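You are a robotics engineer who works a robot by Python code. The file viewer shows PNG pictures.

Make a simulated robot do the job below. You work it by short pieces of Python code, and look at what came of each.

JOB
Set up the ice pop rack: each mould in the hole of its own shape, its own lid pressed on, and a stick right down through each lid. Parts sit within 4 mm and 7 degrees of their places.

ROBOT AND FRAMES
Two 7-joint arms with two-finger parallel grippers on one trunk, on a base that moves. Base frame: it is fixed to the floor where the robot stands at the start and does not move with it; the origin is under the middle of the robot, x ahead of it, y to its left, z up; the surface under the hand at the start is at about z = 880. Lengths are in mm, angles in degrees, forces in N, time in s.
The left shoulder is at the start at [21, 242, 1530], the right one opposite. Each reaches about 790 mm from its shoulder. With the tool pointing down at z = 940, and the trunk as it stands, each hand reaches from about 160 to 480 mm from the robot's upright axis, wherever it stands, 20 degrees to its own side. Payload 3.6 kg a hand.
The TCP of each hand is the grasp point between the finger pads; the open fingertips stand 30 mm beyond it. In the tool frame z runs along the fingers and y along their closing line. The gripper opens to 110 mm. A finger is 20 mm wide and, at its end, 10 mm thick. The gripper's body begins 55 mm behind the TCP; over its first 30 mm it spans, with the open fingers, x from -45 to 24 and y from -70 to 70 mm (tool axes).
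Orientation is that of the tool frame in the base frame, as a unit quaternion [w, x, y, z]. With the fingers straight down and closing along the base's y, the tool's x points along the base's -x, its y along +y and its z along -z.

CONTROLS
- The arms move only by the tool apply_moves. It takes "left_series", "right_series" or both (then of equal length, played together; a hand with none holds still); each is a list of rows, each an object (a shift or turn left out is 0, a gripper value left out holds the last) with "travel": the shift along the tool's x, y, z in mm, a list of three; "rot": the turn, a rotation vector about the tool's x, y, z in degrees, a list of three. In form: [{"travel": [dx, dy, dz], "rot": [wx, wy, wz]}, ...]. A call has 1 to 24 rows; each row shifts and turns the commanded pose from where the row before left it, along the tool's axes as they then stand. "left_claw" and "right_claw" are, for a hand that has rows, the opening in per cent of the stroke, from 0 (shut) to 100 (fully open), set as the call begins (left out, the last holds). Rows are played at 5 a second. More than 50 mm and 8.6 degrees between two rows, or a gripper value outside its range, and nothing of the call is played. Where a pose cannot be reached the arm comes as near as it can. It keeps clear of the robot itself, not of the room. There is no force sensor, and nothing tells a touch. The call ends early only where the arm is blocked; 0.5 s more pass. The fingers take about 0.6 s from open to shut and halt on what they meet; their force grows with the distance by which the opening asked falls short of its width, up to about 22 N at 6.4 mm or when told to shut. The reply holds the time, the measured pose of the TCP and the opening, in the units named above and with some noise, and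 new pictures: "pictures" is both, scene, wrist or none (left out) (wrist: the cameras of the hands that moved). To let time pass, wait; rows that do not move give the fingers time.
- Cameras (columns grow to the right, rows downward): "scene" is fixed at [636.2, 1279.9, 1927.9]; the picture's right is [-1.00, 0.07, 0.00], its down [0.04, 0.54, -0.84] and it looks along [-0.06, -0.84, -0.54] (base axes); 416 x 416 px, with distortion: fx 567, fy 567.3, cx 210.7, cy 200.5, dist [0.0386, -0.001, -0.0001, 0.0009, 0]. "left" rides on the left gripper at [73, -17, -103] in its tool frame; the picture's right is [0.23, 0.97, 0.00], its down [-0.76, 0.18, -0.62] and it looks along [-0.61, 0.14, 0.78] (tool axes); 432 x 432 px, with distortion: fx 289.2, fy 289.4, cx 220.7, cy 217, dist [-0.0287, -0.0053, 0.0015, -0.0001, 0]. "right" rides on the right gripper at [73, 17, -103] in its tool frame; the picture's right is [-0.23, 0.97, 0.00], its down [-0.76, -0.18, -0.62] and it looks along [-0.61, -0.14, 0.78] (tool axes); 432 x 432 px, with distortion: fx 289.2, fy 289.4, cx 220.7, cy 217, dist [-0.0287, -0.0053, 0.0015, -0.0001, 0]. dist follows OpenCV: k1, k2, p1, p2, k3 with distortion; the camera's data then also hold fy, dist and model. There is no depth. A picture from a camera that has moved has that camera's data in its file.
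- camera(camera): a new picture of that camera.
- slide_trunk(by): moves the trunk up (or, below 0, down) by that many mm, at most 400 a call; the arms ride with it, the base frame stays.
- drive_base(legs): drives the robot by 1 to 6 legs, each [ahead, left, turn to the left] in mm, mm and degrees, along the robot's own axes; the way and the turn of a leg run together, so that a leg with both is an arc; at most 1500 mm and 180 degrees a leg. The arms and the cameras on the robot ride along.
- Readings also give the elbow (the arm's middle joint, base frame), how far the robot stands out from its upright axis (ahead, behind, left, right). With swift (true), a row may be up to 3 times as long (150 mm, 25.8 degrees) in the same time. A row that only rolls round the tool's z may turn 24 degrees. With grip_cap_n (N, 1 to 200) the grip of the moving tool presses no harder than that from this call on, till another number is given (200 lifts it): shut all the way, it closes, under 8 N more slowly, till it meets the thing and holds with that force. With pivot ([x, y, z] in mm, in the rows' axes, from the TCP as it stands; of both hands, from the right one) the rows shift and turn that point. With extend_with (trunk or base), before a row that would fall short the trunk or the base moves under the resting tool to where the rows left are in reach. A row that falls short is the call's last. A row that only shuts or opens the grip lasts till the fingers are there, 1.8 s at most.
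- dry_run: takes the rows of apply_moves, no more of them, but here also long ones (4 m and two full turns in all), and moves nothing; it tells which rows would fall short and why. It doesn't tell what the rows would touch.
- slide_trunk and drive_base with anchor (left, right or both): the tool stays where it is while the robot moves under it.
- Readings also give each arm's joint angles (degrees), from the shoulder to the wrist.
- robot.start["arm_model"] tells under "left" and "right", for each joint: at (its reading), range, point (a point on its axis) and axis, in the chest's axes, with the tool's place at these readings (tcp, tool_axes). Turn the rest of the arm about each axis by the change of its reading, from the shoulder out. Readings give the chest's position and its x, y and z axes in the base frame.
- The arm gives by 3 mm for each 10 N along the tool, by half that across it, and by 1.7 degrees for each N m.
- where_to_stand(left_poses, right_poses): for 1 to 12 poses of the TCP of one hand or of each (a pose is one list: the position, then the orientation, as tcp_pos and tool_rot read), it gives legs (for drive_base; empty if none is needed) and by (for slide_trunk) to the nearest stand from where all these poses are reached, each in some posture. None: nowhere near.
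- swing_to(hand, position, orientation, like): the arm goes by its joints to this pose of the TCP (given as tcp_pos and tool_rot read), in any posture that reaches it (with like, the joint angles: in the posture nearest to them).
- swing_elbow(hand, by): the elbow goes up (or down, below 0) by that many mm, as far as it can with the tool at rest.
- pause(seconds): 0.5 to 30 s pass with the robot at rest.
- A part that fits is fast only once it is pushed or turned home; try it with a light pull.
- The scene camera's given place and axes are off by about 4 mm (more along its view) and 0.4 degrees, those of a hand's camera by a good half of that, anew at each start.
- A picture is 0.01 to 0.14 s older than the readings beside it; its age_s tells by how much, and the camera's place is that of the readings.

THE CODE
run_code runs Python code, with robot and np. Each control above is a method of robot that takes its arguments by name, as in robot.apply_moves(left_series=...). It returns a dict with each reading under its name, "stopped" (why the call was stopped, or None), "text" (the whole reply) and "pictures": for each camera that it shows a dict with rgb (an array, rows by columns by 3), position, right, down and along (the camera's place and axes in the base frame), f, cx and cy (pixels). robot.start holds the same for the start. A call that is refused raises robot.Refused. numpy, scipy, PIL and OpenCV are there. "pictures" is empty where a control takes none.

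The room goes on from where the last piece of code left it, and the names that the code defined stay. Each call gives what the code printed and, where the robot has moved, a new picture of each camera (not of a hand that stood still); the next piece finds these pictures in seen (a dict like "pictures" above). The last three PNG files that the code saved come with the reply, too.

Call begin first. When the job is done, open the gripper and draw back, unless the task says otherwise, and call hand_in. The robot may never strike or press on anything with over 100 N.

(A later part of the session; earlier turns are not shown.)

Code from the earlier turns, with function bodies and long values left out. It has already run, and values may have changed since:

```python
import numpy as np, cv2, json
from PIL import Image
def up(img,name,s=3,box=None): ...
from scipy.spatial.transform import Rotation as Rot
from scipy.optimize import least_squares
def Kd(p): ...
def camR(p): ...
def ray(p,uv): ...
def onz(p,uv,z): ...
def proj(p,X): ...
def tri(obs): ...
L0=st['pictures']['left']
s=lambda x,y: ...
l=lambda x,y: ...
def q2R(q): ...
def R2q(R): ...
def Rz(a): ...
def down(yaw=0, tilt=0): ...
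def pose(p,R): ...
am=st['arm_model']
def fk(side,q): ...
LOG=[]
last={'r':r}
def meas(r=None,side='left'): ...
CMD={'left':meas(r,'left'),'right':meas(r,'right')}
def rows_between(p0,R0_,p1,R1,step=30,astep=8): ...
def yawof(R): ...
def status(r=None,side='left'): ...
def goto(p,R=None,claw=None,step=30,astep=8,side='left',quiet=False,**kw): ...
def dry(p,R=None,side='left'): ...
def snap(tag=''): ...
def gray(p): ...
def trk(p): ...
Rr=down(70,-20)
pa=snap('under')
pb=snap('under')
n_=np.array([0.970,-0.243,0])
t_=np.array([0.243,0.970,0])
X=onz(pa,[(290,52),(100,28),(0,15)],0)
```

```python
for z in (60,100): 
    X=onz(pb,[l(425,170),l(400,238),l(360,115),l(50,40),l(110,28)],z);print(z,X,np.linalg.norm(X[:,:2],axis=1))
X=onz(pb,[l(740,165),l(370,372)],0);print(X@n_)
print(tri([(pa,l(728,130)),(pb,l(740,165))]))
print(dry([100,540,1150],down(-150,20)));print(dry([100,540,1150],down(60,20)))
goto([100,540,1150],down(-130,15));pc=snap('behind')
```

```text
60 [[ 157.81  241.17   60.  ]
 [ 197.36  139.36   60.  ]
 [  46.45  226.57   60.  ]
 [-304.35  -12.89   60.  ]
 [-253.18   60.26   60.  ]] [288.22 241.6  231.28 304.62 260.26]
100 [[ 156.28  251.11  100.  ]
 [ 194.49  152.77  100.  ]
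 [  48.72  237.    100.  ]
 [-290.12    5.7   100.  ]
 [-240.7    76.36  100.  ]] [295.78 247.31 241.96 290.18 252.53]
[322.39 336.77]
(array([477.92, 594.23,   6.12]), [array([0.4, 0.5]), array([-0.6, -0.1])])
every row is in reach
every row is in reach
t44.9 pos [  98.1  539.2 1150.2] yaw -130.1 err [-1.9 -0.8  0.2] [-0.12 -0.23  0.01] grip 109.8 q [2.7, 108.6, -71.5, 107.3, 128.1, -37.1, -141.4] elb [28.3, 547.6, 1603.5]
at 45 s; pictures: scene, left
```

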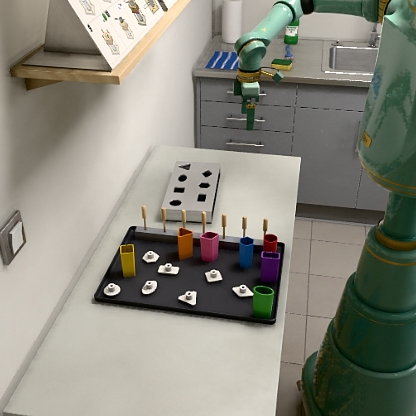

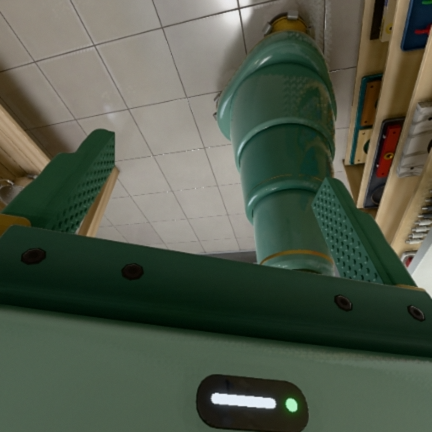

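```python
X=onz(pc,[(120,168),(50,160),(0,108),(96,236)],0);print(X,X@n_,X@t_)
up(pc['rgb'],'a.png',2.5,(0,0,432,280))
```

```text
[[-1008.71  -134.11     0.  ]
 [-1357.07    97.27     0.  ]
 [-1286.95   452.94     0.  ]
 [-1745.41  -636.15     0.  ]] [ -945.85 -1340.   -1358.4  -1538.47] [ -375.2   -235.42   126.62 -1041.2 ]
at 45 s; pictures: a.png
```

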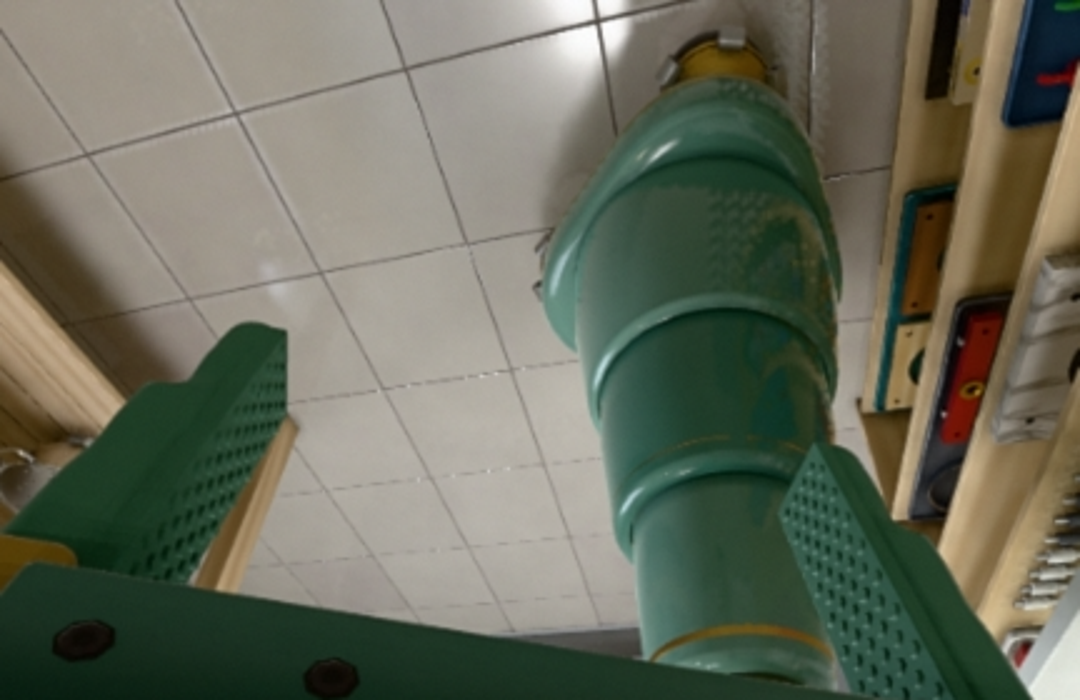

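```python
goto([100,540,1150],down(-152,15),claw=0);pc=snap('behind')
goto([170,440,1230],down(-140,15));pd=snap('behind')
up(pc['rgb'],'a.png',2.5,(0,0,432,280));up(pd['rgb'],'b.png',2.5,(0,0,432,280))
```

```text
t46.3 pos [  99.   539.4 1150.6] yaw -152.1 err [-1.  -0.6  0.6] [-0.07  0.02 -0.09] grip 0.0 q [1.9, 107.8, -68.4, 109.3, 115.5, -41.3, -147.6] elb [29.9, 548.3, 1599.9] 
t48.3 pos [ 169.9  442.3 1230.8] yaw -139.9 err [-0.1  2.3  0.8] [0.32 0.03 0.05] grip 0.0 q [-1.9, 116.3, -46.9, 127.8, 117.3, -50.6, -112.5] elb [44.2, 530.5, 1648.3]
at 49 s; pictures: scene, left, a.png, b.png
```

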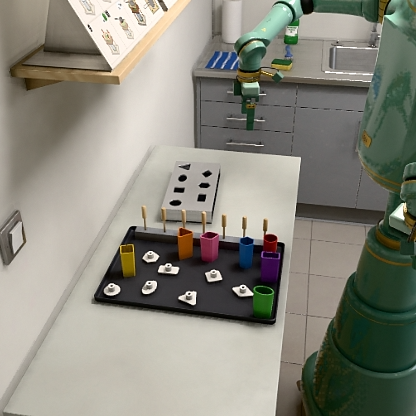

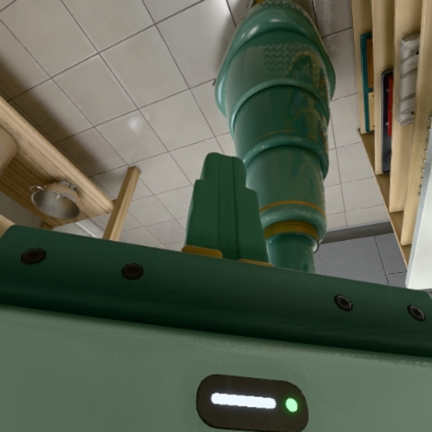

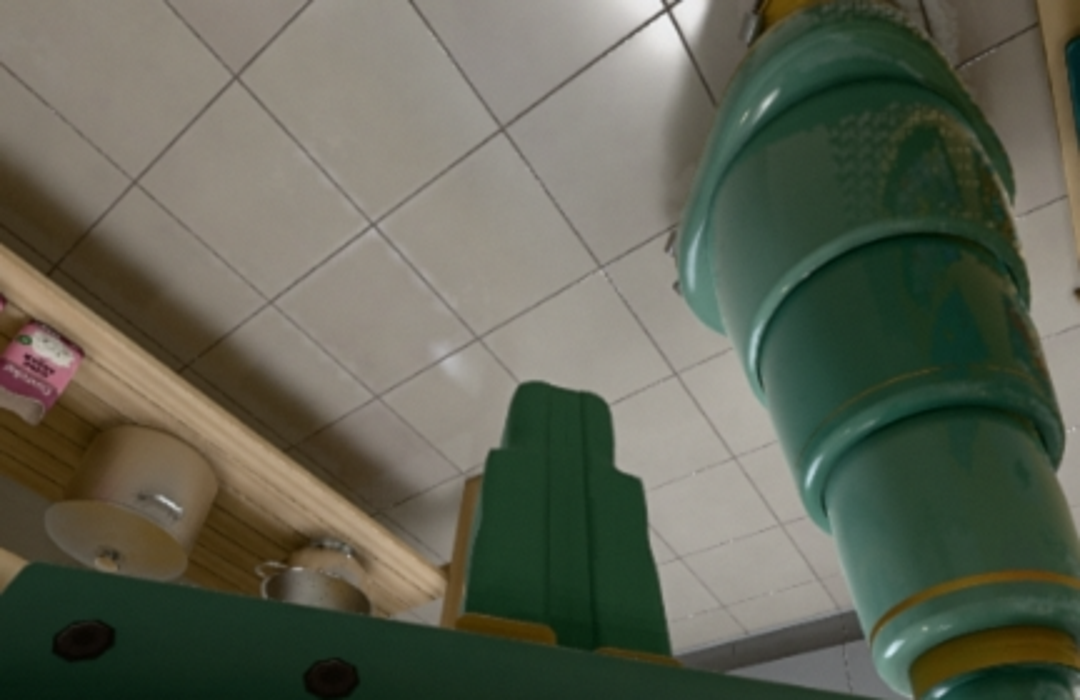

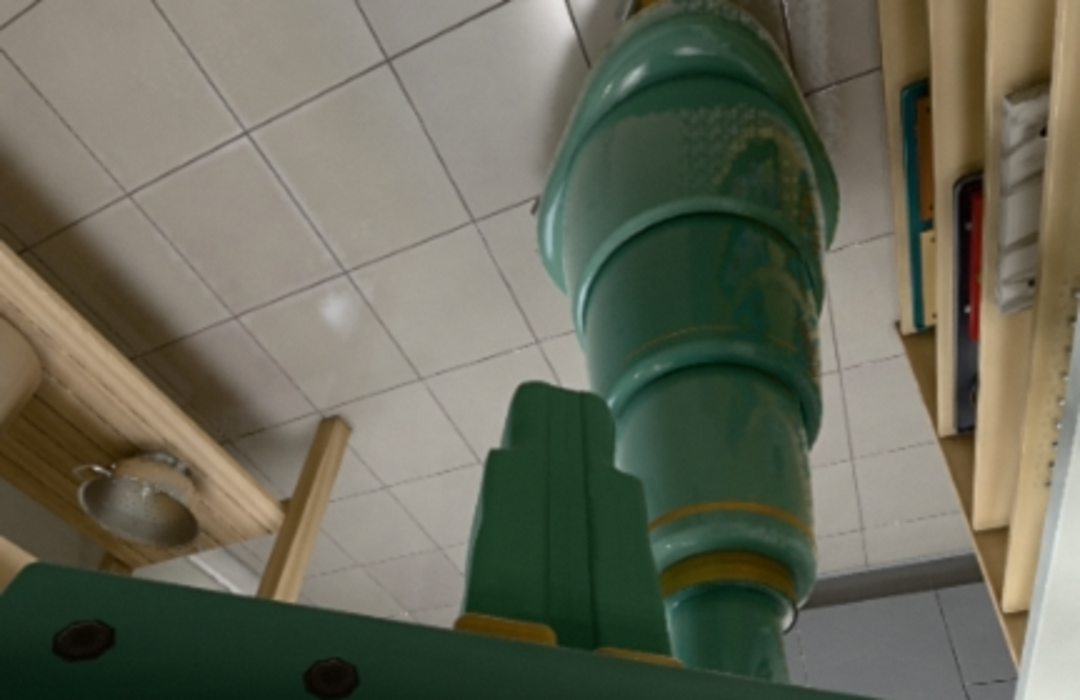

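```python
m=am['left'];AX=np.array(m['axis']);AX/=np.linalg.norm(AX,axis=1)[:,None];PT=np.array(m['point']);AT=np.array(m['at']);RG=np.array(m['range'])
E0=np.eye(4);u_,s_,vt_=np.linalg.svd(np.array(m['tool_axes']).T);E0[:3,:3]=u_@vt_;E0[:3,3]=m['tcp']
SK=[np.array([[0,-a[2],a[1]],[a[2],0,-a[0]],[-a[1],a[0],0]]) for a in AX];SK2=[k@k for k in SK]
def fkj(q):
    R=np.eye(3);t=np.zeros(3);P=[];A=[]
    for i in range(7):
        P.append(R@PT[i]+t);A.append(R@AX[i]);th=np.radians(q[i]-AT[i])
        Ri=np.eye(3)+np.sin(th)*SK[i]+(1-np.cos(th))*SK2[i]
        t=t+R@(PT[i]-Ri@PT[i]);R=R@Ri
    p=R@E0[:3,3]+t;P=np.array(P);A=np.array(A)
    J=np.vstack([np.cross(A,p-P).T,A.T*300])
    return p,R@E0[:3,:3],J,P
MID=RG.mean(1);HALF=(RG[:,1]-RG[:,0])/2
def ik(p,R,q0,it=80,null=True):
    q=np.array(q0,float)
    for k in range(it):
        pp,RR,J,P=fkj(q)
        e=np.r_[p-pp,Rot.from_matrix(R@RR.T).as_rotvec()*300]
        Ji=J.T@np.linalg.inv(J@J.T+25*np.eye(6))
        dq=np.degrees(Ji@e)
        if null and k<it-8:
            g=-8*((q-MID)/HALF)**5; dq+=(np.eye(7)-Ji@J)@g
        dq*=min(1,15/max(1e-9,np.abs(dq).max()))
        q=np.clip(q+dq,RG[:,0]+1,RG[:,1]-1)
    return q,np.linalg.norm(e),P[3]
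def uv2(u,v,z): return n_*u+t_*v+np.array([0,0,z])
def evalst(ub,vb,h,zs,tg,yaw,q0=[40,80,-40,80,60,-60,40]):
    Rc=Rz(h);c=uv2(ub,vb,zs)
    q,e,el=ik(Rc.T@(uv2(*tg)-c),Rc.T@down(yaw),q0)
    return q,e,el[2]+zs
for tg in [(775,300,925),(745,210,1060),(360,109,980),(360,321,980),(695,-320,980),(600,-129,1100),(680,-84,1000)]:
    for vb in (-120,200):
        q,e,ez=evalst(15,vb,-100,1320,tg,-14)
        print(tg,vb,q.round(),round(e,1),round(ez))
```

```text
(775, 300, 925) -120 [ -56.   56. -146.   18.  109.   99.  109.] 157.9 1253
(775, 300, 925) 200 [ 131.  131. -119.   52.   95.  -93.   43.] 0.0 1188
(745, 210, 1060) -120 [ 109.  135.  -79.   31.   99. -110.   16.] 0.0 1261
(745, 210, 1060) 200 [  75.  124. -102.   82.  125.  -80.   63.] 0.0 1352
(360, 109, 980) -120 [  52.  146. -146.  139.  -18.  -17.  140.] 193.1 1455
(360, 109, 980) 200 [ 39.  99. -96. 143.  59. -71. 171.] 84.8 1336
(360, 321, 980) -120 [  54.  146. -146.  111.   27.   26.   61.] 389.0 1449
(360, 321, 980) 200 [  56.  143. -146.  143.   13.  -38.  137.] 106.7 1436
(695, -320, 980) -120 [ 25.  95. -62.  78. 122. -65.  84.] 0.0 1328
(695, -320, 980) 200 [ 77.  38. -24.   3.  50. -91.  74.] 115.4 1255
(600, -129, 1100) -120 [ 50. 140. -91. 122. 121. -61.  79.] 0.0 1461
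(600, -129, 1100) 200 [  52.   83.  -53.   87.  120. -109.  124.] 0.0 1295
(680, -84, 1000) -120 [  59.  126. -111.   96.  122.  -50.   58.] 0.0 1395
(680, -84, 1000) 200 [ 26.  81. -40.  70. 113. -88.  98.] 0.0 1269
at 49 s; pictures: none, as the robot has not moved
```

```python
goto([170,560,1200],down(-30,0),claw=100)
goto([150,620,1200],down(70,0))
r=robot.slide_trunk(by=-190,anchor='both');last['r']=r;print(r['text'])
```

```text
t52.0 pos [ 166.7  560.5 1200.9] yaw -29.5 err [-3.3  0.5  0.9] [ 0.11 -0.03  0.45] grip 110.1 q [-23.7, 125.0, -51.4, 114.0, 134.9, -13.4, -47.2] elb [101.2, 508.7, 1673.1] 
t54.9 pos [ 149.   621.9 1199.5] yaw 70.2 err [-1.   1.9 -0.5] [-0.16  0.03  0.21] grip 110.1 q [-9.6, 117.7, -62.0, 101.9, 143.5, -25.8, 40.7] elb [55.3, 529.4, 1649.4] 
time: 58.2
left_tcp_pos: [148.6, 620.9, 1201.5]
left_tool_rot: [0.0, -0.574, 0.819, 0.0]
left_grip_width: 110.1
left_joint angles: [12.4, 144.0, -67.6, 108.7, 162.0, -53.1, 37.2]
left_elbow: [6.8, 445.7, 1575.6]
right_tcp_pos: [411.7, -281.7, 1220.5]
right_tool_rot: [0.0, 0.0, 1.0, 0.0]
right_grip_width: 110.3
right_joint angles: [108.6, 59.0, -96.7, 112.4, -117.5, 114.4, -164.6]
right_elbow: [215.5, -493.5, 1387.8]
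trunk travel left (down, up): [-453.0, 310.0]
robot x, y, heading: [3.0, -4.6, 0.1]
stands out: [465.0, 285.0, 678.0, 562.0]
chest position: [16.1, -0.2, 1340.2]
chest axes: [[0.999, 0.0, -0.0453], [0.0, 1.0, 0.0], [0.0453, 0.0, 0.999]]
at 58 s; pictures: scene, left
```

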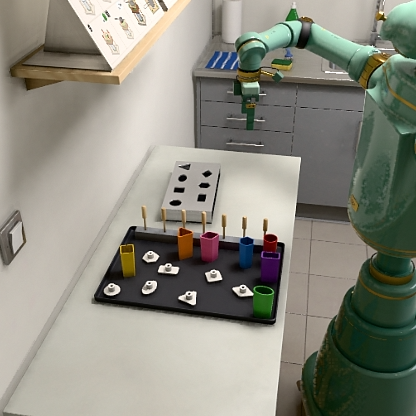

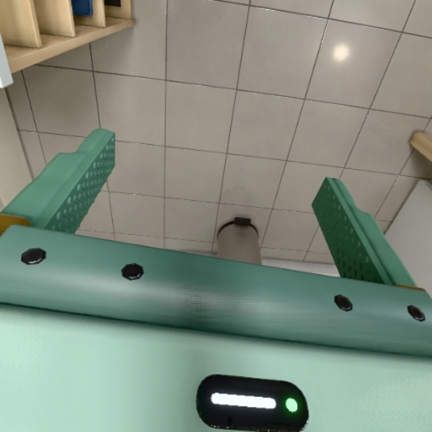

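```python
def base(r=None):
    r=r or last['r'];x,y,h=r['robot x, y, heading'];p=np.array([x,y,0]);return p@n_,p@t_,h
def resync():
    for sd in ('left','right'): CMD[sd]=meas(last['r'],sd)
r=robot.drive_base(legs=[[-58,15,0],[0,0,-94]]);last['r']=r;resync();print(r['text']);print(base())
```

```text
time: 63.1
left_tcp_pos: [555.4, -158.1, 1199.8]
left_tool_rot: [0.0, 0.193, 0.981, 0.0]
left_grip_width: 110.1
left_joint angles: [12.3, 143.9, -67.5, 108.7, 161.9, -53.0, 37.2]
left_elbow: [386.9, -11.5, 1573.6]
right_tcp_pos: [-354.2, -386.3, 1218.8]
right_tool_rot: [0.0, 0.72, 0.694, 0.0]
right_grip_width: 110.3
right_joint angles: [108.5, 59.1, -96.7, 112.4, -117.5, 114.3, -164.6]
right_elbow: [-561.3, -179.1, 1387.4]
trunk travel left (down, up): [-454.0, 309.0]
robot x, y, heading: [-54.2, 15.4, -92.3]
stands out: [465.0, 323.0, 679.0, 562.0]
chest position: [-58.5, -2.5, 1342.1]
chest axes: [[-0.039, -0.9982, -0.0451], [0.9992, -0.039, 0.0], [-0.0017, -0.0451, 0.999]]
(np.float64(-56.316199999999995), np.float64(1.7674000000000003), -92.3)
at 63 s; pictures: scene, right, left
```

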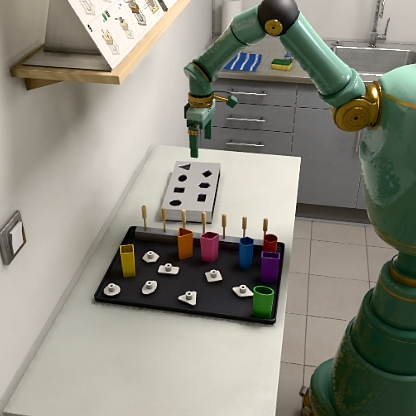

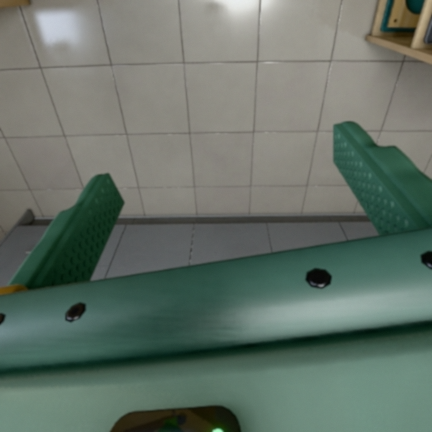

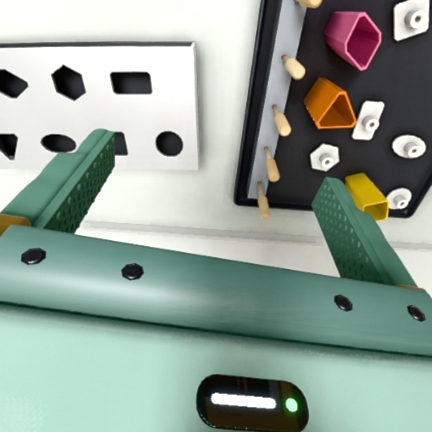

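```python
def drive(ub,vb,h=None,**kw):
    x,y,h0=last['r']['robot x, y, heading']
    d=Rz(h0).T@(uv2(ub,vb,0)-np.array([x,y,0]))
    legs=[[float(d[0]),float(d[1]),0.]]
    if h is not None and abs(h-h0)>0.5: legs.append([0,0,float(h-h0)])
    r=robot.drive_base(legs=legs,**kw);last['r']=r;resync()
    print('base',np.round(base(),1),'tcp',r['left_tcp_pos'],r['stopped'] or '')
    if r['stopped']: print(r['text']);raise RuntimeError('drive stopped')
r=robot.swing_elbow(hand='left',by=-100);last['r']=r;status()
drive(-15,-150)
for yaw in (-14,-60,-104,-150,170,30,76,120):
    print(yaw,dry(uv2(620,-200,1080),down(yaw,-10)))
```

```text
t64.5 pos [ 557.1 -156.7 1200.2] yaw -22.1 err [1.7 1.4 0.4] [-0.22  0.04  0.11] grip 110.1 q [49.8, 132.4, -68.7, 108.7, 137.1, -83.2, 71.6] elb [438.6, 91.5, 1473.1] 
base [ -19.4 -151.5  -91.8] tcp [561.7, -311.3, 1200.2] 
-14 every row is in reach
-60 every row is in reach
-104 every row is in reach
-150 every row is in reach
170 every row is in reach
30 every row is in reach
76 every row is in reach
120 every row is in reach
at 67 s; pictures: scene, right, left
```

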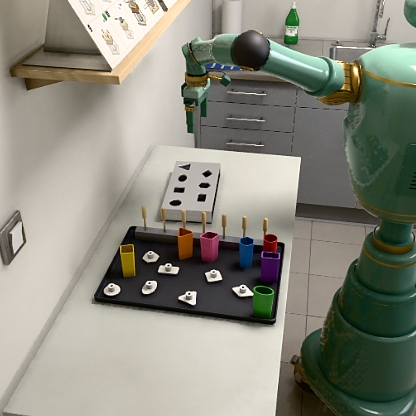

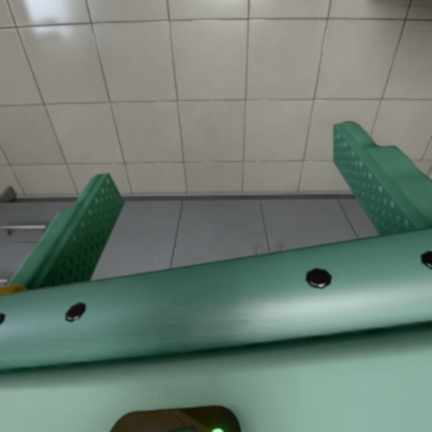

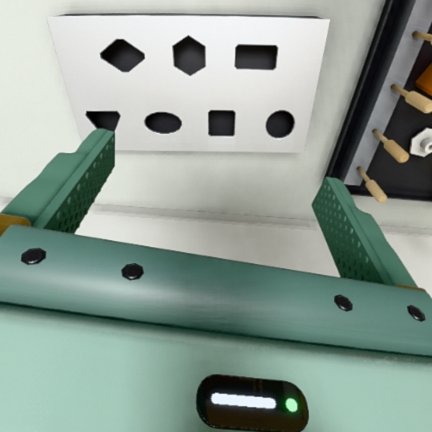

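```python
# nominal camera mount in the tool frame from the data
Rs=[q2R(p['q']).T@camR(p) for p in LOG];ts=[q2R(p['q']).T@(p['position']-p['tcp']) for p in LOG]
RC0=Rot.from_matrix(Rs).mean().as_matrix();TC0=np.mean(ts,0);print(RC0.round(4),TC0,np.std(ts,0))
def lookpos(X,R,dist,px=(225,100)):
    d=np.array([(px[0]-220.7)/289.2,(px[1]-217)/289.4,1]);d/=np.linalg.norm(d)
    return np.array(X,float)-R@RC0@d*dist-R@TC0
def sheet(ps,name,s=1.0,cols=3,h=280):
    rows=(len(ps)+cols-1)//cols;W=int(432*s);H=int(h*s)
    im=np.zeros((rows*H,cols*W,3),np.uint8)
    for i,p in enumerate(ps):
        a=cv2.resize(p['rgb'][:h],(W,H),interpolation=cv2.INTER_CUBIC);cv2.putText(a,str(p['id']),(5,H-8),0,0.7,(255,255,0),2)
        im[i//cols*H:(i//cols+1)*H,i%cols*W:(i%cols+1)*W]=a
    Image.fromarray(im).save(name)
RK=uv2(648,-205,933)
views=[]
for X,yaw,dist in [(RK,-25,300),(RK+t_*70,-14,230),(RK-t_*70,-14,230),(RK-t_*40,-70,240),(RK,-110,270),(RK,-170,270)]:
    R=down(yaw,0);P=lookpos(X,R,dist);print(P)
    goto(P,R);views.append(snap('rack'))
sheet(views,'a.png')
```

```text
[[ 0.23 -0.76 -0.61]
 [ 0.97  0.18  0.14]
 [-0.   -0.62  0.78]] [  73.29  -16.8  -102.57] [0.78 0.95 0.78]
[ 567.74 -358.65 1117.96]
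t68.5 pos [ 564.8 -358.3 1117.8] yaw -24.8 err [-2.94  0.35 -0.16] [ 0.2  -0.16  0.18] grip 110.1 q [47.0, 118.5, -73.1, 103.2, 126.2, -73.6, 71.8] elb [475.5, -113.4, 1435.3] 
[ 605.36 -292.11 1050.87]
t70.4 pos [ 604.1 -291.9 1046.7] yaw -14.1 err [-1.26  0.21 -4.17] [ 0.34 -0.04 -0.14] grip 110.1 q [51.3, 118.0, -93.0, 96.4, 123.7, -57.8, 64.5] elb [477.6, -103.4, 1420.1] 
[ 571.34 -427.91 1050.87]
t72.3 pos [ 567.9 -429.  1048.9] yaw -14.1 err [-3.44 -1.09 -1.97] [ 0.47  0.06 -0.14] grip 110.1 q [46.3, 101.4, -72.0, 90.8, 119.4, -73.9, 87.4] elb [498.5, -179.3, 1368.2] 
[ 569.65 -402.83 1060.45]
t74.6 pos [ 568.2 -403.7 1060.3] yaw -70.2 err [-1.45 -0.87 -0.15] [-0.07 -0.09 -0.21] grip 110.1 q [53.8, 106.1, -79.8, 95.3, 118.7, -72.9, 30.3] elb [494.8, -155.1, 1383.5] 
[ 574.86 -354.09 1089.21]
t76.6 pos [ 573.1 -354.5 1088.9] yaw -110.4 err [-1.76 -0.41 -0.31] [ 0.12  0.23 -0.36] grip 110.1 q [60.2, 115.5, -84.2, 101.0, 121.2, -76.0, -12.9] elb [483.2, -108.0, 1400.2] 
[ 578.73 -351.84 1089.21]
t79.1 pos [ 576.9 -352.2 1089.3] yaw -170.2 err [-1.83 -0.36  0.09] [ 0.21  0.25 -0.24] grip 110.1 q [69.6, 115.0, -89.8, 100.1, 119.5, -81.0, -71.1] elb [483.3, -99.3, 1382.1]
at 80 s; pictures: scene, left, a.png
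```

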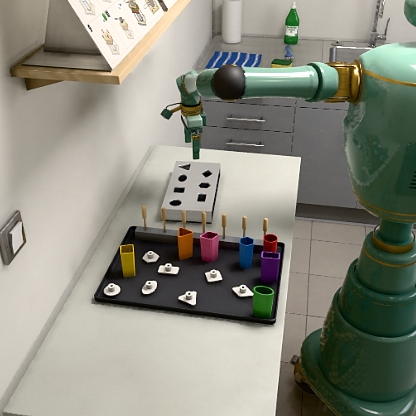

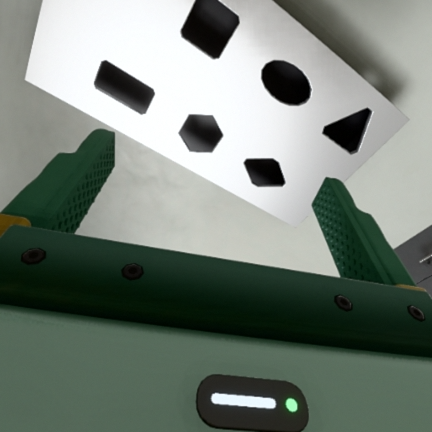

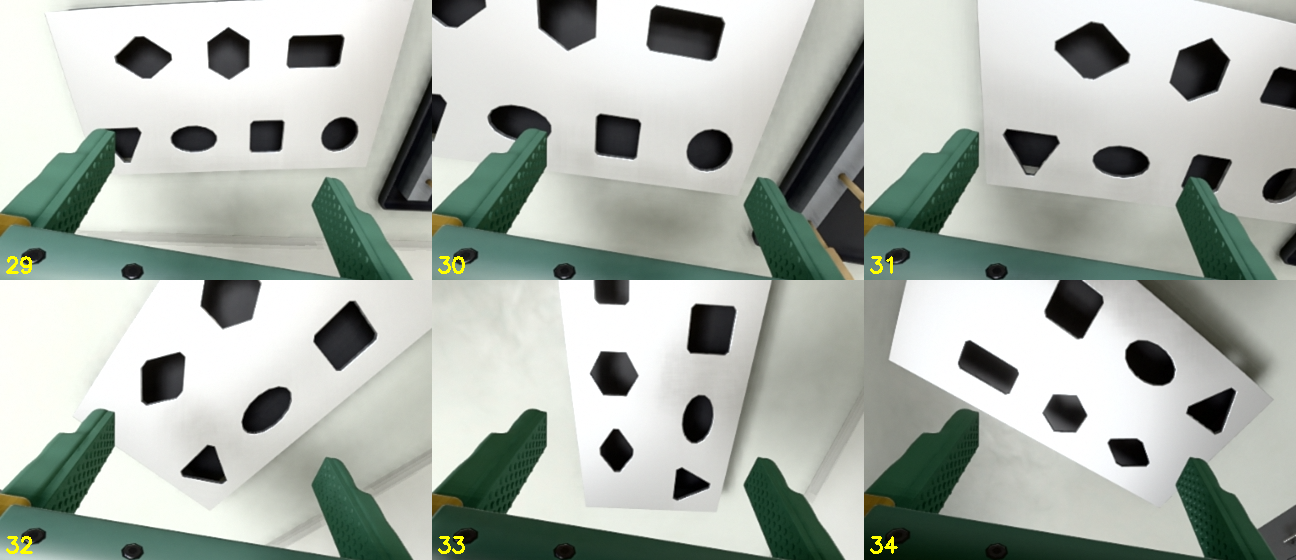

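```python
goto(CMD['left'][0],down(-60))
v2=[]
for X,yaw,tilt,dist in [(RK+t_*40,-27,-18,215),(RK-t_*70,-27,-18,215),(RK,25,0,260),(RK+t_*40,70,-5,240),(RK,110,0,260),(RK+t_*80,60,-15,200)]:
    R=down(yaw,tilt);P=lookpos(X,R,dist,(225,115));print(P)
    goto(P,R);v2.append(snap('rack'))
sheet(v2,'a.png')
up(v2[0]['rgb'],'b.png',3,(0,0,432,250));up(v2[1]['rgb'],'c.png',3,(0,0,432,250))
```

```text
t82.7 pos [ 578.8 -352.6 1089.4] yaw -59.7 err [ 0.07 -0.76  0.19] [0.21 0.14 0.25] grip 110.1 q [50.6, 116.0, -79.6, 100.0, 123.8, -70.8, 33.7] elb [481.4, -118.9, 1418.6] 
[ 619.61 -335.91 1026.95]
t84.2 pos [ 616.6 -336.5 1025.6] yaw -27.2 err [-3.01 -0.59 -1.35] [ 0.08  0.21 -0.17] grip 110.1 q [43.2, 99.3, -83.1, 67.3, 149.6, -85.7, 46.2] elb [500.0, -185.7, 1358.8] 
[ 592.88 -442.61 1026.95]
t85.9 pos [ 588.6 -443.6 1028.8] yaw -26.8 err [-4.28 -0.99  1.85] [0.13 0.18 0.19] grip 110.1 q [49.2, 85.2, -70.0, 58.3, 141.4, -100.6, 64.4] elb [491.3, -244.7, 1310.6] 
[ 573.29 -365.74 1076.01]
t88.3 pos [ 570.9 -364.9 1076.9] yaw 25.1 err [-2.39  0.84  0.89] [-0.14  0.09  0.07] grip 110.1 q [44.9, 113.6, -76.8, 99.6, 122.6, -66.7, 119.2] elb [482.5, -138.2, 1418.5] 
[ 595.47 -311.31 1056.87]
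t90.3 pos [ 593.3 -310.8 1056.7] yaw 70.3 err [-2.17  0.51 -0.17] [-0.13 -0.19  0.29] grip 110.1 q [42.6, 118.8, -88.1, 98.2, 130.6, -49.6, 142.2] elb [475.9, -119.0, 1437.8] 
[ 587.66 -362.57 1076.01]
t92.5 pos [ 584.9 -364.8 1077.1] yaw 110.0 err [-2.76 -2.23  1.09] [0.32 0.06 0.04] grip 110.1 q [-3.7, 123.3, -57.5, 96.4, 152.7, -41.4, 173.7] elb [458.8, -225.8, 1491.2] 
[ 615.01 -251.42 1013.79]
t94.9 pos [ 613.6 -251.8 1010.9] yaw 60.0 err [-1.41 -0.38 -2.89] [ 0.3  -0.23  0.01] grip 110.1 q [63.4, 119.5, -112.9, 87.0, 147.8, -48.9, 103.4] elb [473.9, -73.2, 1395.2]
at 95 s; pictures: scene, left, a.png, b.png, c.png
```

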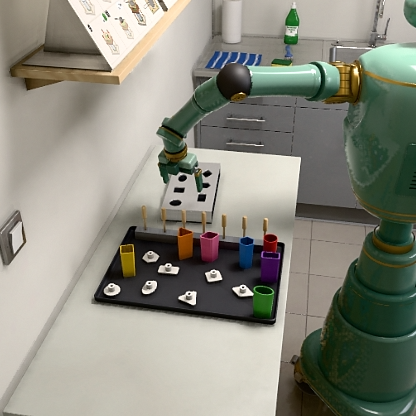

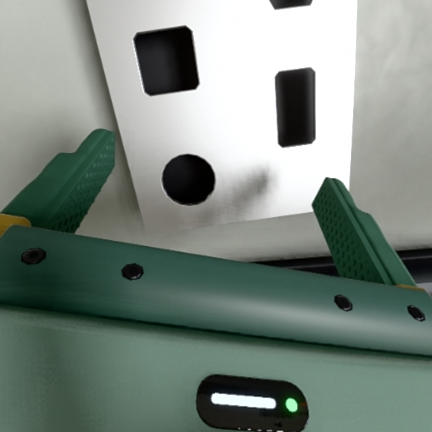

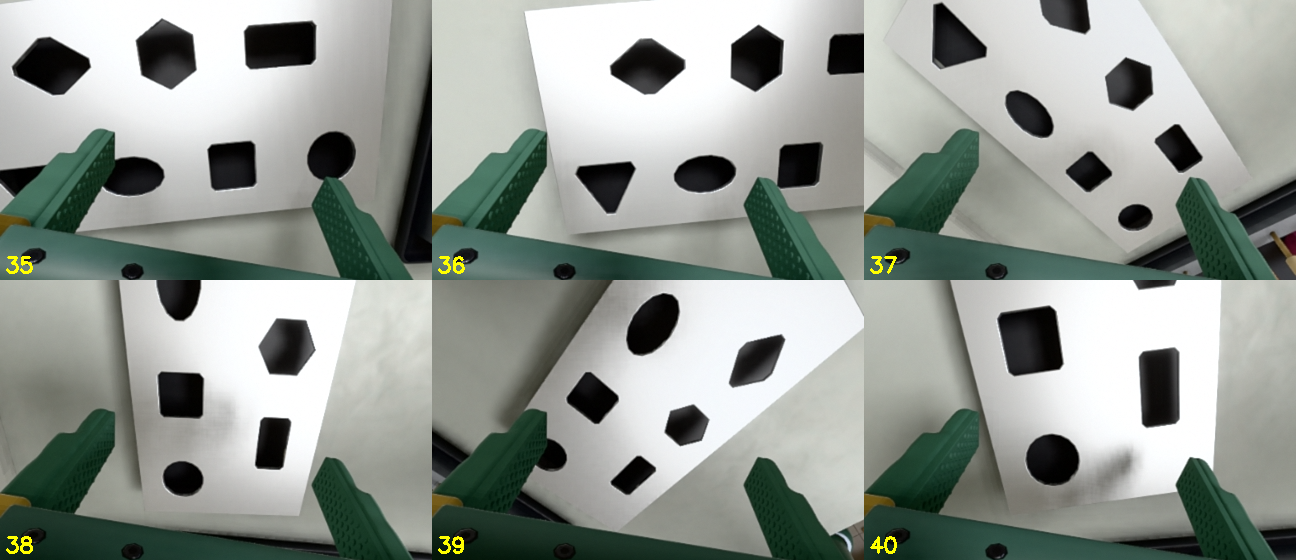

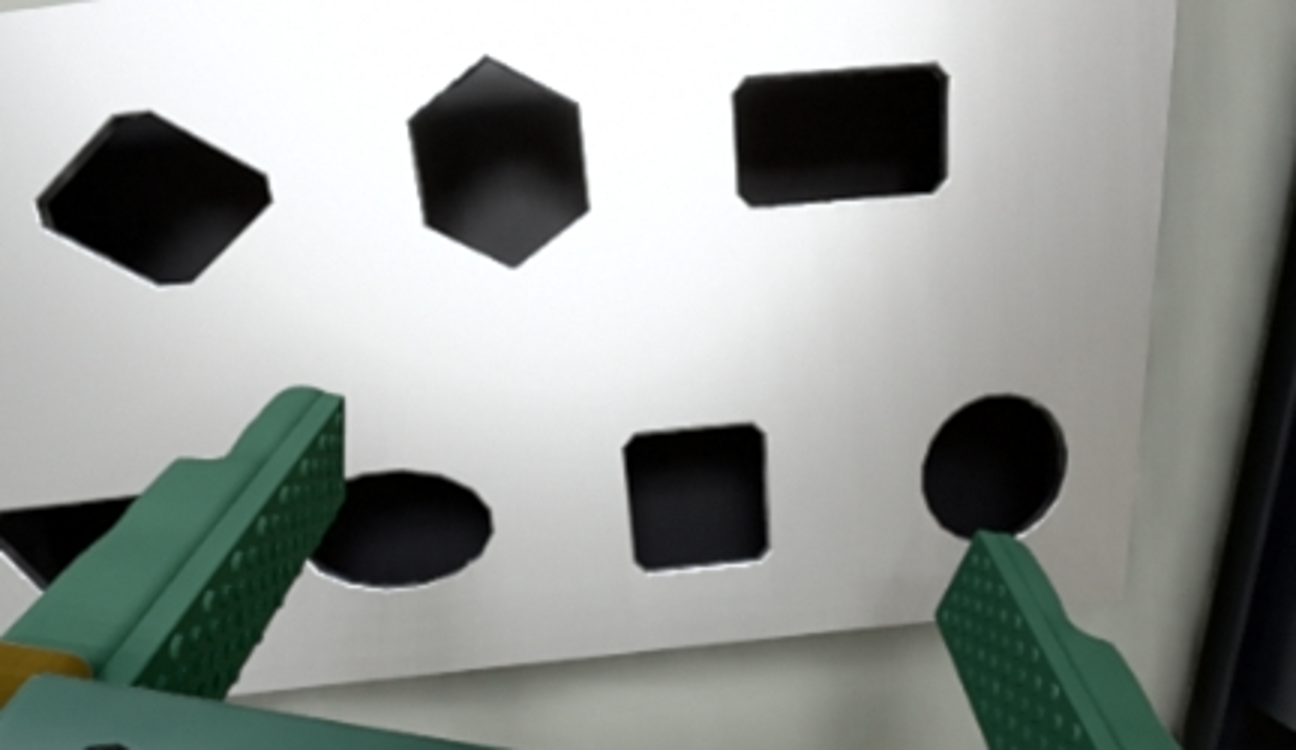

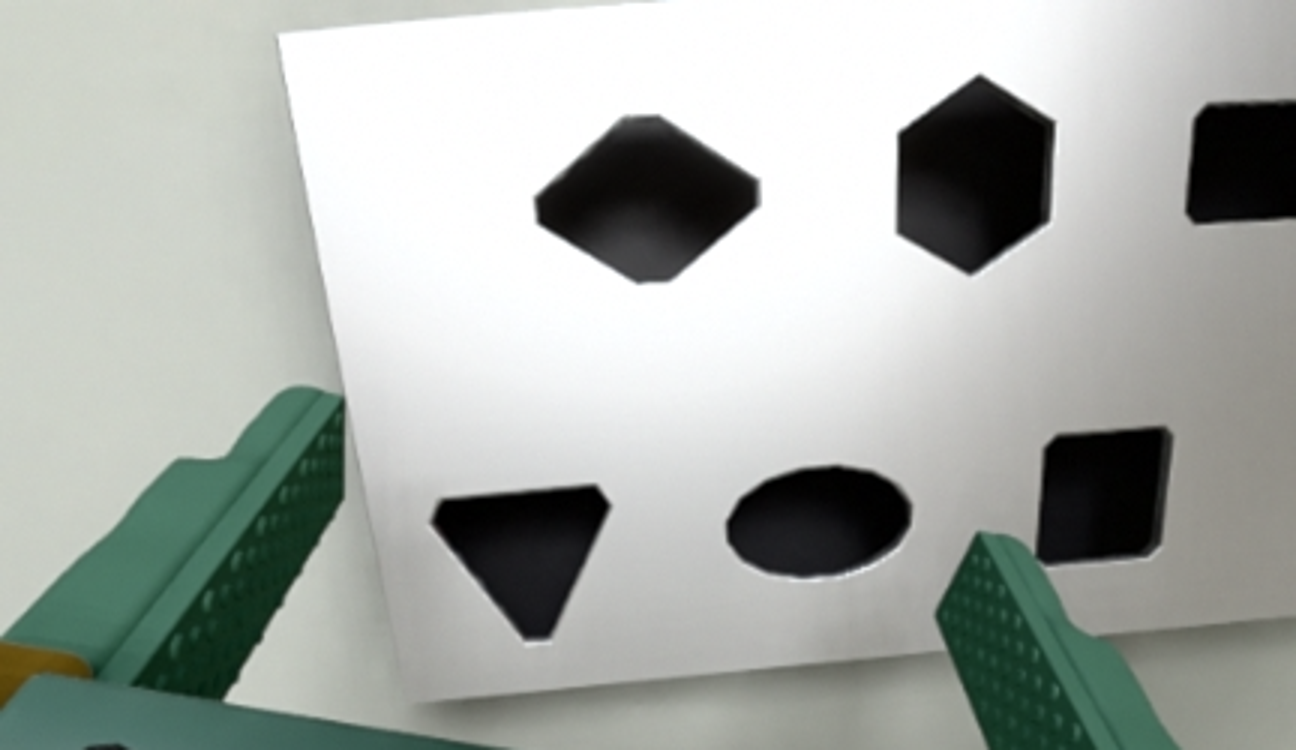

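```python
from scipy.ndimage import map_coordinates,gaussian_filter1d
def lines(kind,s):
    if kind=='sq': return np.radians(np.arange(8)*45.),np.array([s[0],s[1]]*4)
    if kind=='rect': return np.radians(np.arange(8)*45.),np.array([s[0],s[2],s[1],s[2]]*2)
    if kind=='hex': return np.radians(np.arange(6)*60.),np.array([s[0]]*6)
    if kind=='tri': return np.radians(np.arange(6)*60.),np.array([s[0],s[1]]*3)
    if kind=='dia':
        f=s[3];return np.radians([0,f,90,180-f,180,180+f,270,360-f]),np.array([s[0],s[2],s[1],s[2]]*2)
def sdist(kind,s,xy):
    if kind=='circ': return np.linalg.norm(xy,axis=1)-s[0]
    if kind=='ell':
        k0=np.linalg.norm(xy/s[:2],axis=1);k1=np.linalg.norm(xy/np.square(s[:2]),axis=1);return k0*(k0-1)/k1
    a,d=lines(kind,s);return (xy@np.array([np.cos(a),np.sin(a)])-d).max(1)
def verts(kind,s,off=0):
    if kind in('circ','ell'):
        P,N=samples(kind,s,2,off);return P
    a,d=lines(kind,s);d=d+off;N=np.c_[np.cos(a),np.sin(a)]
    return np.array([np.linalg.solve(N[[i-1,i]],d[[i-1,i]]) for i in range(len(a))])
def samples(kind,s,ds=2.,off=0,trim=1.0):
    if kind in('circ','ell'):
        a=s[0];b=s[0] if kind=='circ' else s[1];n=max(16,int(np.pi*(a+b+2*off)/ds));t=np.arange(n)*2*np.pi/n
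        N=np.c_[b*np.cos(t),a*np.sin(t)];N/=np.linalg.norm(N,axis=1)[:,None]
        return np.c_[a*np.cos(t),b*np.sin(t)]+off*N,N
    V=verts(kind,s,off);a,d=lines(kind,s);P=[];N=[]
    for i in range(len(V)):
        v0,v1=V[i],V[(i+1)%len(V)];L=np.linalg.norm(v1-v0)
        ts=np.linspace(trim,L-trim,max(2,int((L-2*trim)/ds)+1))/L if L>2*trim+1.5 else [0.5]
        for t in ts: P.append(v0+(v1-v0)*t);N.append([np.cos(a[i]),np.sin(a[i])])
    return np.array(P),np.array(N)
def T4(R,t):
    T=np.eye(4);T[:3,:3]=R;T[:3,3]=t;return T
def Tv(v): return T4(Rot.from_rotvec(np.radians(v[3:6])).as_matrix(),v[:3])
def vT(T): return np.r_[T[:3,3],np.degrees(Rot.from_matrix(T[:3,:3]).as_rotvec())]
def Txy(x,y,z,yaw): return T4(Rz(yaw),[x,y,z])
def ap(T,X): return np.asarray(X)@T[:3,:3].T+T[:3,3]
inv=np.linalg.inv
KL,DL=Kd(L0)
def pj(Xc):
    x=Xc[:,0]/Xc[:,2]; y=Xc[:,1]/Xc[:,2]; r2=x*x+y*y;d=DL
    rad=1+d[0]*r2+d[1]*r2*r2
    uv=np.c_[KL[0,0]*(x*rad+2*d[2]*x*y+d[3]*(r2+2*x*x))+KL[0,2],KL[1,1]*(y*rad+d[2]*(r2+2*y*y)+2*d[3]*x*y)+KL[1,2]]
    uv[(r2>2.2)|(Xc[:,2]<5)]=-999;return uv
def unpj(uv):
    n=cv2.undistortPoints(np.array(uv,float).reshape(-1,1,2),KL,DL).reshape(-1,2);return np.c_[n,np.ones(len(n))]
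def z3(P,z=0): return np.c_[P,np.full(len(P),float(z))]
BODY=np.zeros((432,432),np.uint8);cv2.fillPoly(BODY,[np.array([(0,212),(30,222),(216,254),(432,286),(432,432),(0,432)])],1)
def selfmask(p):
    hsv=cv2.cvtColor(cv2.GaussianBlur(p['rgb'],(3,3),0),cv2.COLOR_RGB2HSV)
    g=((hsv[...,0]>=64)&(hsv[...,0]<=88)&(hsv[...,1]>70)&(hsv[...,2]>10)).astype(np.uint8);g[:120]=0
    g=cv2.morphologyEx(g,cv2.MORPH_OPEN,np.ones((3,3),np.uint8))
    return cv2.dilate(g|BODY,np.ones((5,5),np.uint8))
def findedges(img,mask,Tco,P,N,rng,pol,thr=8,sig=0.6):
    # Tco: object->camera. P,N: 3D points & outward normals in the object frame. pol +1: brighter outside; 0 any
    uv=pj(ap(Tco,P));uv2_=pj(ap(Tco,P+0.3*N));Tn=np.cross(N,[0,0,1.]) if True else None
    tt=pj(ap(Tco,P+0.3*Tn))-uv
    return edgesearch(img,mask,uv,uv2_-uv,tt,rng,pol,thr,sig)
def edgesearch(img,mask,uv,nn,tt,rng,pol,thr=8,sig=0.6):
    tt=tt/(np.linalg.norm(tt,axis=1)[:,None]+1e-9);n=np.c_[-tt[:,1],tt[:,0]];n*=np.sign((n*nn).sum(1))[:,None]
    s=np.arange(-rng-1,rng+1.01,0.25)
    pts=uv[:,None,:]+s[None,:,None]*n[:,None,:]
    ok=(pts.min((1,2))>1)&(pts.max((1,2))<430)
    if mask is not None: ok&=map_coordinates(mask,[pts[...,1],pts[...,0]],order=0,mode='nearest').max(1)==0
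    chans=[img] if img.ndim==2 else [img[...,c] for c in range(3)]
    gs=[]
    for ch in chans:
        prof=sum(map_coordinates(ch,[pts[...,1]+k*tt[:,1:2],pts[...,0]+k*tt[:,0:1]],order=1,mode='nearest') for k in(-1,0,1))/3
        gs.append(gaussian_filter1d(prof,sig*4,axis=1,order=1,mode='nearest')*4)
    g=gs[0]*pol if (img.ndim==2 and pol) else np.sqrt(sum(x*x for x in gs))
    gw=g*np.exp(-0.5*(s/(rng*1.0))**2)
    loc=np.zeros_like(g,bool);loc[:,4:-4]=((g[:,1:-1]>=g[:,:-2])&(g[:,1:-1]>g[:,2:]))[:,3:-3]
    k=np.where(loc,gw,-1).argmax(1);i=np.arange(len(k));ok&=loc[i,k]&(g[i,k]>thr);k=np.clip(k,1,len(s)-2)
    a,b,c=g[i,k-1],g[i,k],g[i,k+1];d=s[k]+0.25*0.5*(a-c)/(a-2*b+c-1e-9)
    return uv+d[:,None]*n,ok,n
def backres(rays,Toc,kind,s,off=0,z=0):
    # rays in the camera frame, Toc camera->object ; residual in ~px
    o=Toc[:3,3];r=rays@Toc[:3,:3].T;t=(z-o[2])/r[:,2];xy=o[:2]+r[:,:2]*t[:,None]
    return (sdist(kind,np.asarray(s),xy)-off)*289/np.abs(t)*0.85
XC0=T4(RC0,TC0)
def Tcam_given(p): return T4(camR(p),p['position'])
# first look: orthophoto of the rack top
def ortho(p,Tc,cx,cy,z,w,h,yaw=0,res=0.25):
    xs,ys=np.meshgrid(np.arange(-w/2,w/2,res),-np.arange(-h/2,h/2,res))
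    X=ap(Txy(cx,cy,z,yaw),np.c_[xs.ravel(),ys.ravel(),np.zeros(xs.size)])
    uv=pj(ap(inv(Tc),X)).astype(np.float32)
    return cv2.remap(p['rgb'],uv[:,0].reshape(xs.shape),uv[:,1].reshape(xs.shape),cv2.INTER_CUBIC)
ims=[ortho(LOG[i],Tcam_given(LOG[i]),580,-355,930,340,190,80,0.4) for i in (29,34,37)]
Image.fromarray(np.vstack(ims)).save('a.png')
def centroid_guess(p,pts): return pts
print(tri([(LOG[29],(228,53)),(LOG[34],(201,133)),(LOG[37],(265,83)),(LOG[38],(287,66))]))
print(tri([(LOG[29],(267,135)),(LOG[34],(210,27)),(LOG[37],(225,171)),(LOG[38],(181,114))]))
```

```text
(array([ 537.44, -346.32,  928.95]), [array([-0.1,  0.2]), array([-2. ,  0.1]), array([-1.5,  0.2]), array([ 0.4, -1.3])])
(array([ 620.72, -321.88,  930.71]), [array([-1.1,  0.3]), array([-3. , -0.7]), array([-1.4,  0.3]), array([ 0.9, -0.5])])
at 95 s; pictures: a.png
```

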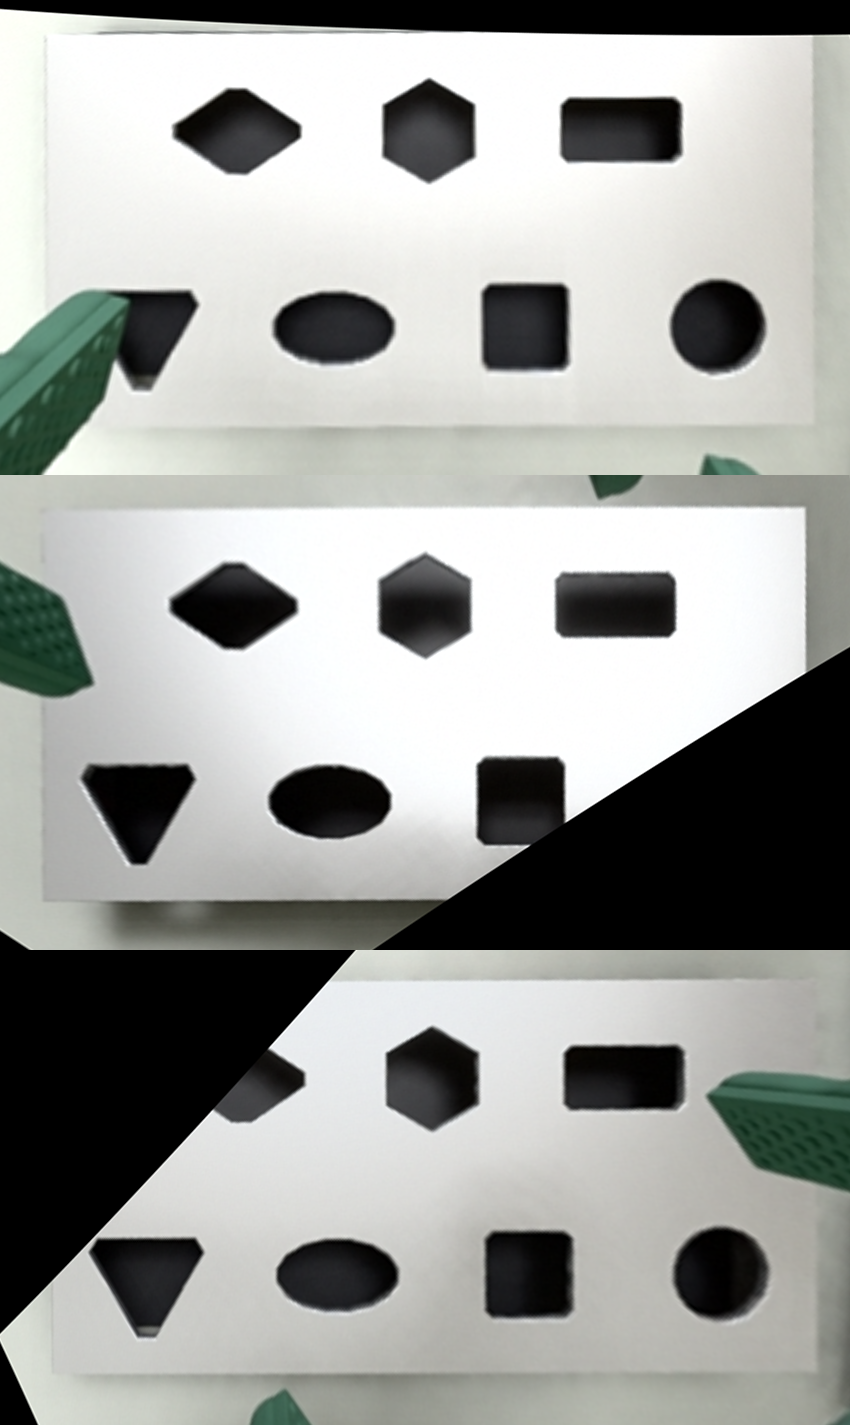

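```python
KINDS=['dia','hex','rect','tri','ell','sq','circ']
HP={'dia':[-77,39,0],'hex':[0,39,0],'rect':[77,39,0],'tri':[-115.5,-39,90],'ell':[-38.5,-39,0],'sq':[38.5,-39,0],'circ':[115.5,-39,0]}
HS={'dia':[25.6,17.2,15.8,55],'hex':[18.4],'rect':[24.4,13,24.5],'tri':[14.3,25.5],'ell':[24.4,14.4],'sq':[17.3,22.5],'circ':[19.]}
c0=ap(Txy(580,-355,930,80),[[1.7,3.5,0]])[0]
RACK=np.array([c0[0],c0[1],930,80.])
def prep(p):
    if 'g' not in p: p['g']=gray(p).astype(float);p['mask']=selfmask(p);p['f3']=p['rgb'].astype(float)
    return p
def hole_edges(p,Tc,Track,rng,extra=None):
    prep(p);out={};mk=p['mask'] if extra is None else (p['mask']|extra)
    for k in KINDS:
        To=Track@Txy(HP[k][0],HP[k][1],0,HP[k][2]);P,N=samples(k,HS[k],2.)
        uv,ok,n=findedges(p['g'],mk,inv(Tc)@To,z3(P),z3(N),rng,1,12)
        if ok.sum()>5: out[k]=(unpj(uv[ok]),uv[ok])
    return out
def locate(p,Tc,Track,rngs=(7,3,2),sig=(2.,0.3),extra=None):
    T0=Tc
    v=np.zeros(6)
    for rng in rngs:
        E=hole_edges(p,T0@Tv(v),Track,rng,extra)
        def f(v):
            T=T0@Tv(v)
            return np.concatenate([backres(E[k][0],inv(Track@Txy(HP[k][0],HP[k][1],0,HP[k][2]))@T,k,HS[k]) for k in E]+[v[:3]/sig[0],v[3:]/sig[1]])
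        o=least_squares(f,v,loss='soft_l1',f_scale=0.5);v=o.x
    return T0@Tv(v),E,np.sqrt(np.mean(o.fun[:-6]**2)),v
RV=list(range(29,41));TCs={};EE={}
for i in RV:
    TCs[i],EE[i],rms,v=locate(LOG[i],Tcam_given(LOG[i]),Txy(*RACK));print(i,v,round(rms,2),list(EE[i]))
def solve_rack():
    global RACK,DX
    ns=[len(HS[k]) for k in KINDS]
    x0=np.concatenate([DX,RACK]+[HP[k] for k in KINDS]+[HS[k] for k in KINDS]+[vT(inv(Tcam_given(LOG[i])@Tv(DX))@TCs[i]) for i in RV])
    def un(x):
        hp={k:x[10+3*j:13+3*j] for j,k in enumerate(KINDS)};o=31;hs={}
        for k,n in zip(KINDS,ns): hs[k]=x[o:o+n];o+=n
        return x[:6],x[6:10],hp,hs,x[o:].reshape(-1,6)
    G={i:Tcam_given(LOG[i]) for i in RV}
    def f(x):
        dx,rk,hp,hs,vs=un(x);Tr=Txy(*rk);To={k:inv(Tr@Txy(hp[k][0],hp[k][1],0,hp[k][2])) for k in KINDS};res=[];D=Tv(dx)
        for i,v in zip(RV,vs):
            T=G[i]@D@Tv(v)
            for k,(ry,_) in EE[i].items():
                e=backres(ry,To[k]@T,k,hs[k]);res.append(np.sign(e)*np.sqrt(2*0.3*(np.sqrt(0.09+e*e)-0.3))/0.6)
            res+= [v[:3]/0.8,v[3:]/0.08]
        res+=[dx[:3]/3,dx[3:]/0.4,[hp['hex'][0]*10,(hp['hex'][1]+hp['sq'][1])*10,(hp['tri'][1]-hp['circ'][1])*10,hp['circ'][2]]]
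        return np.concatenate(res)
    o=least_squares(f,x0,x_scale='jac',max_nfev=15)
    dx,rk,hp,hs,vs=un(o.x);DX=dx.copy();RACK=rk.copy()
    for k in KINDS: HP[k]=hp[k].copy();HS[k]=hs[k].copy()
    for i,v in zip(RV,vs): TCs[i]=G[i]@Tv(dx)@Tv(v)
    sd=np.sqrt(np.diag(np.linalg.pinv(o.jac.T@o.jac)))
    print('DX',DX,'sd',sd[:10],'RACK',RACK,'cost',o.cost,len(o.fun));return vs
DX=np.zeros(6)
for it in range(2):
    vs=solve_rack()
    for i in RV: EE[i]=hole_edges(LOG[i],TCs[i],Txy(*RACK),2)
for k in KINDS: print(k,HP[k],HS[k])
print(vs)
```

```text
29 [-0.45  2.8   1.09  0.56  0.01  0.24] 0.42 ['dia', 'hex', 'rect', 'tri', 'ell', 'sq', 'circ']
30 [-0.02  3.07  0.05  0.87 -0.48  0.2 ] 0.45 ['dia', 'hex', 'rect', 'tri', 'ell', 'sq', 'circ']
31 [-0.41  0.75  1.61  0.22  0.21  0.2 ] 0.56 ['dia', 'hex', 'rect', 'tri', 'ell', 'sq', 'circ']
32 [ 1.09 -0.34 -0.27  0.15 -0.35 -0.08] 0.57 ['dia', 'hex', 'tri', 'ell', 'sq']
33 [ 0.32 -3.06 -0.25 -0.32 -0.08  0.07] 0.42 ['dia', 'hex', 'rect', 'tri', 'ell', 'sq']
34 [-1.04  0.92 -0.65  0.38 -0.19  0.27] 0.51 ['dia', 'hex', 'rect', 'tri', 'ell', 'sq']
35 [-0.4   0.32  0.51 -0.01  0.15  0.13] 0.48 ['dia', 'hex', 'rect', 'tri', 'ell', 'sq', 'circ']
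36 [ 0.41 -0.59  1.22  0.13  0.11  0.25] 0.64 ['dia', 'hex', 'rect', 'tri', 'ell', 'sq']
37 [-3.75 -0.39 -0.22 -0.03  0.33  0.42] 0.48 ['dia', 'hex', 'rect', 'tri', 'ell', 'sq', 'circ']
38 [ 0.57 -4.6  -1.25 -0.8  -0.18 -0.06] 0.32 ['hex', 'rect', 'ell', 'sq', 'circ']
39 [ 3.67 -1.14  1.41 -0.25 -0.92 -0.33] 0.43 ['dia', 'hex', 'rect', 'ell', 'sq', 'circ']
40 [-0.95 -2.59 -0.98 -0.42 -0.21  0.01] 0.48 ['hex', 'rect', 'sq', 'circ']
DX [ 0.09 -0.48 -2.36 -0.09 -0.18 -0.05] sd [0.36 1.06 1.65 0.06 0.12 0.16 0.29 0.3  1.68 0.2 ] RACK [ 576.42 -353.07  928.83   80.15] cost 138.5222022149268 4069
DX [ 0.08 -0.48 -2.39 -0.09 -0.18 -0.04] sd [0.36 1.06 1.65 0.06 0.12 0.16 0.29 0.3  1.68 0.2 ] RACK [ 576.42 -353.06  928.8    80.15] cost 140.0153389198026 4156
dia [-77.52  39.85  -0.3 ] [25.84 17.41 16.63 55.94]
hex [ 0.   39.75 -0.05] [18.68]
rect [77.51 39.82  0.1 ] [24.44 13.13 24.47]
tri [-116.47  -39.81   89.9 ] [15.33 24.89]
ell [-38.81 -39.77  -0.06] [24.73 14.79]
sq [ 38.75 -39.75  -0.07] [17.72 22.96]
circ [116.33 -39.81   0.  ] [19.1]
[[ 0.38  0.17 -0.22 -0.02  0.01  0.05]
 [-0.64 -0.34 -0.43  0.02 -0.02  0.04]
 [ 0.16  0.25  0.5   0.   -0.01 -0.03]
 [-0.42  0.1  -0.2   0.01 -0.05 -0.  ]
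 [ 0.27 -0.23 -0.17  0.02  0.07 -0.04]
 [-0.45  0.37 -0.96  0.    0.    0.02]
 [ 0.55  0.38  0.81 -0.06  0.01  0.05]
 [ 0.4  -0.19  0.57  0.01 -0.03  0.01]
 [-0.65 -0.05 -0.7   0.03 -0.06  0.03]
 [ 0.72 -0.53 -0.48  0.03  0.05 -0.08]
 [ 0.37  0.33  0.96 -0.06  0.02 -0.03]
 [-0.68 -0.3   0.14  0.01 -0.01 -0.01]]
at 95 s; pictures: none, as the robot has not moved
```

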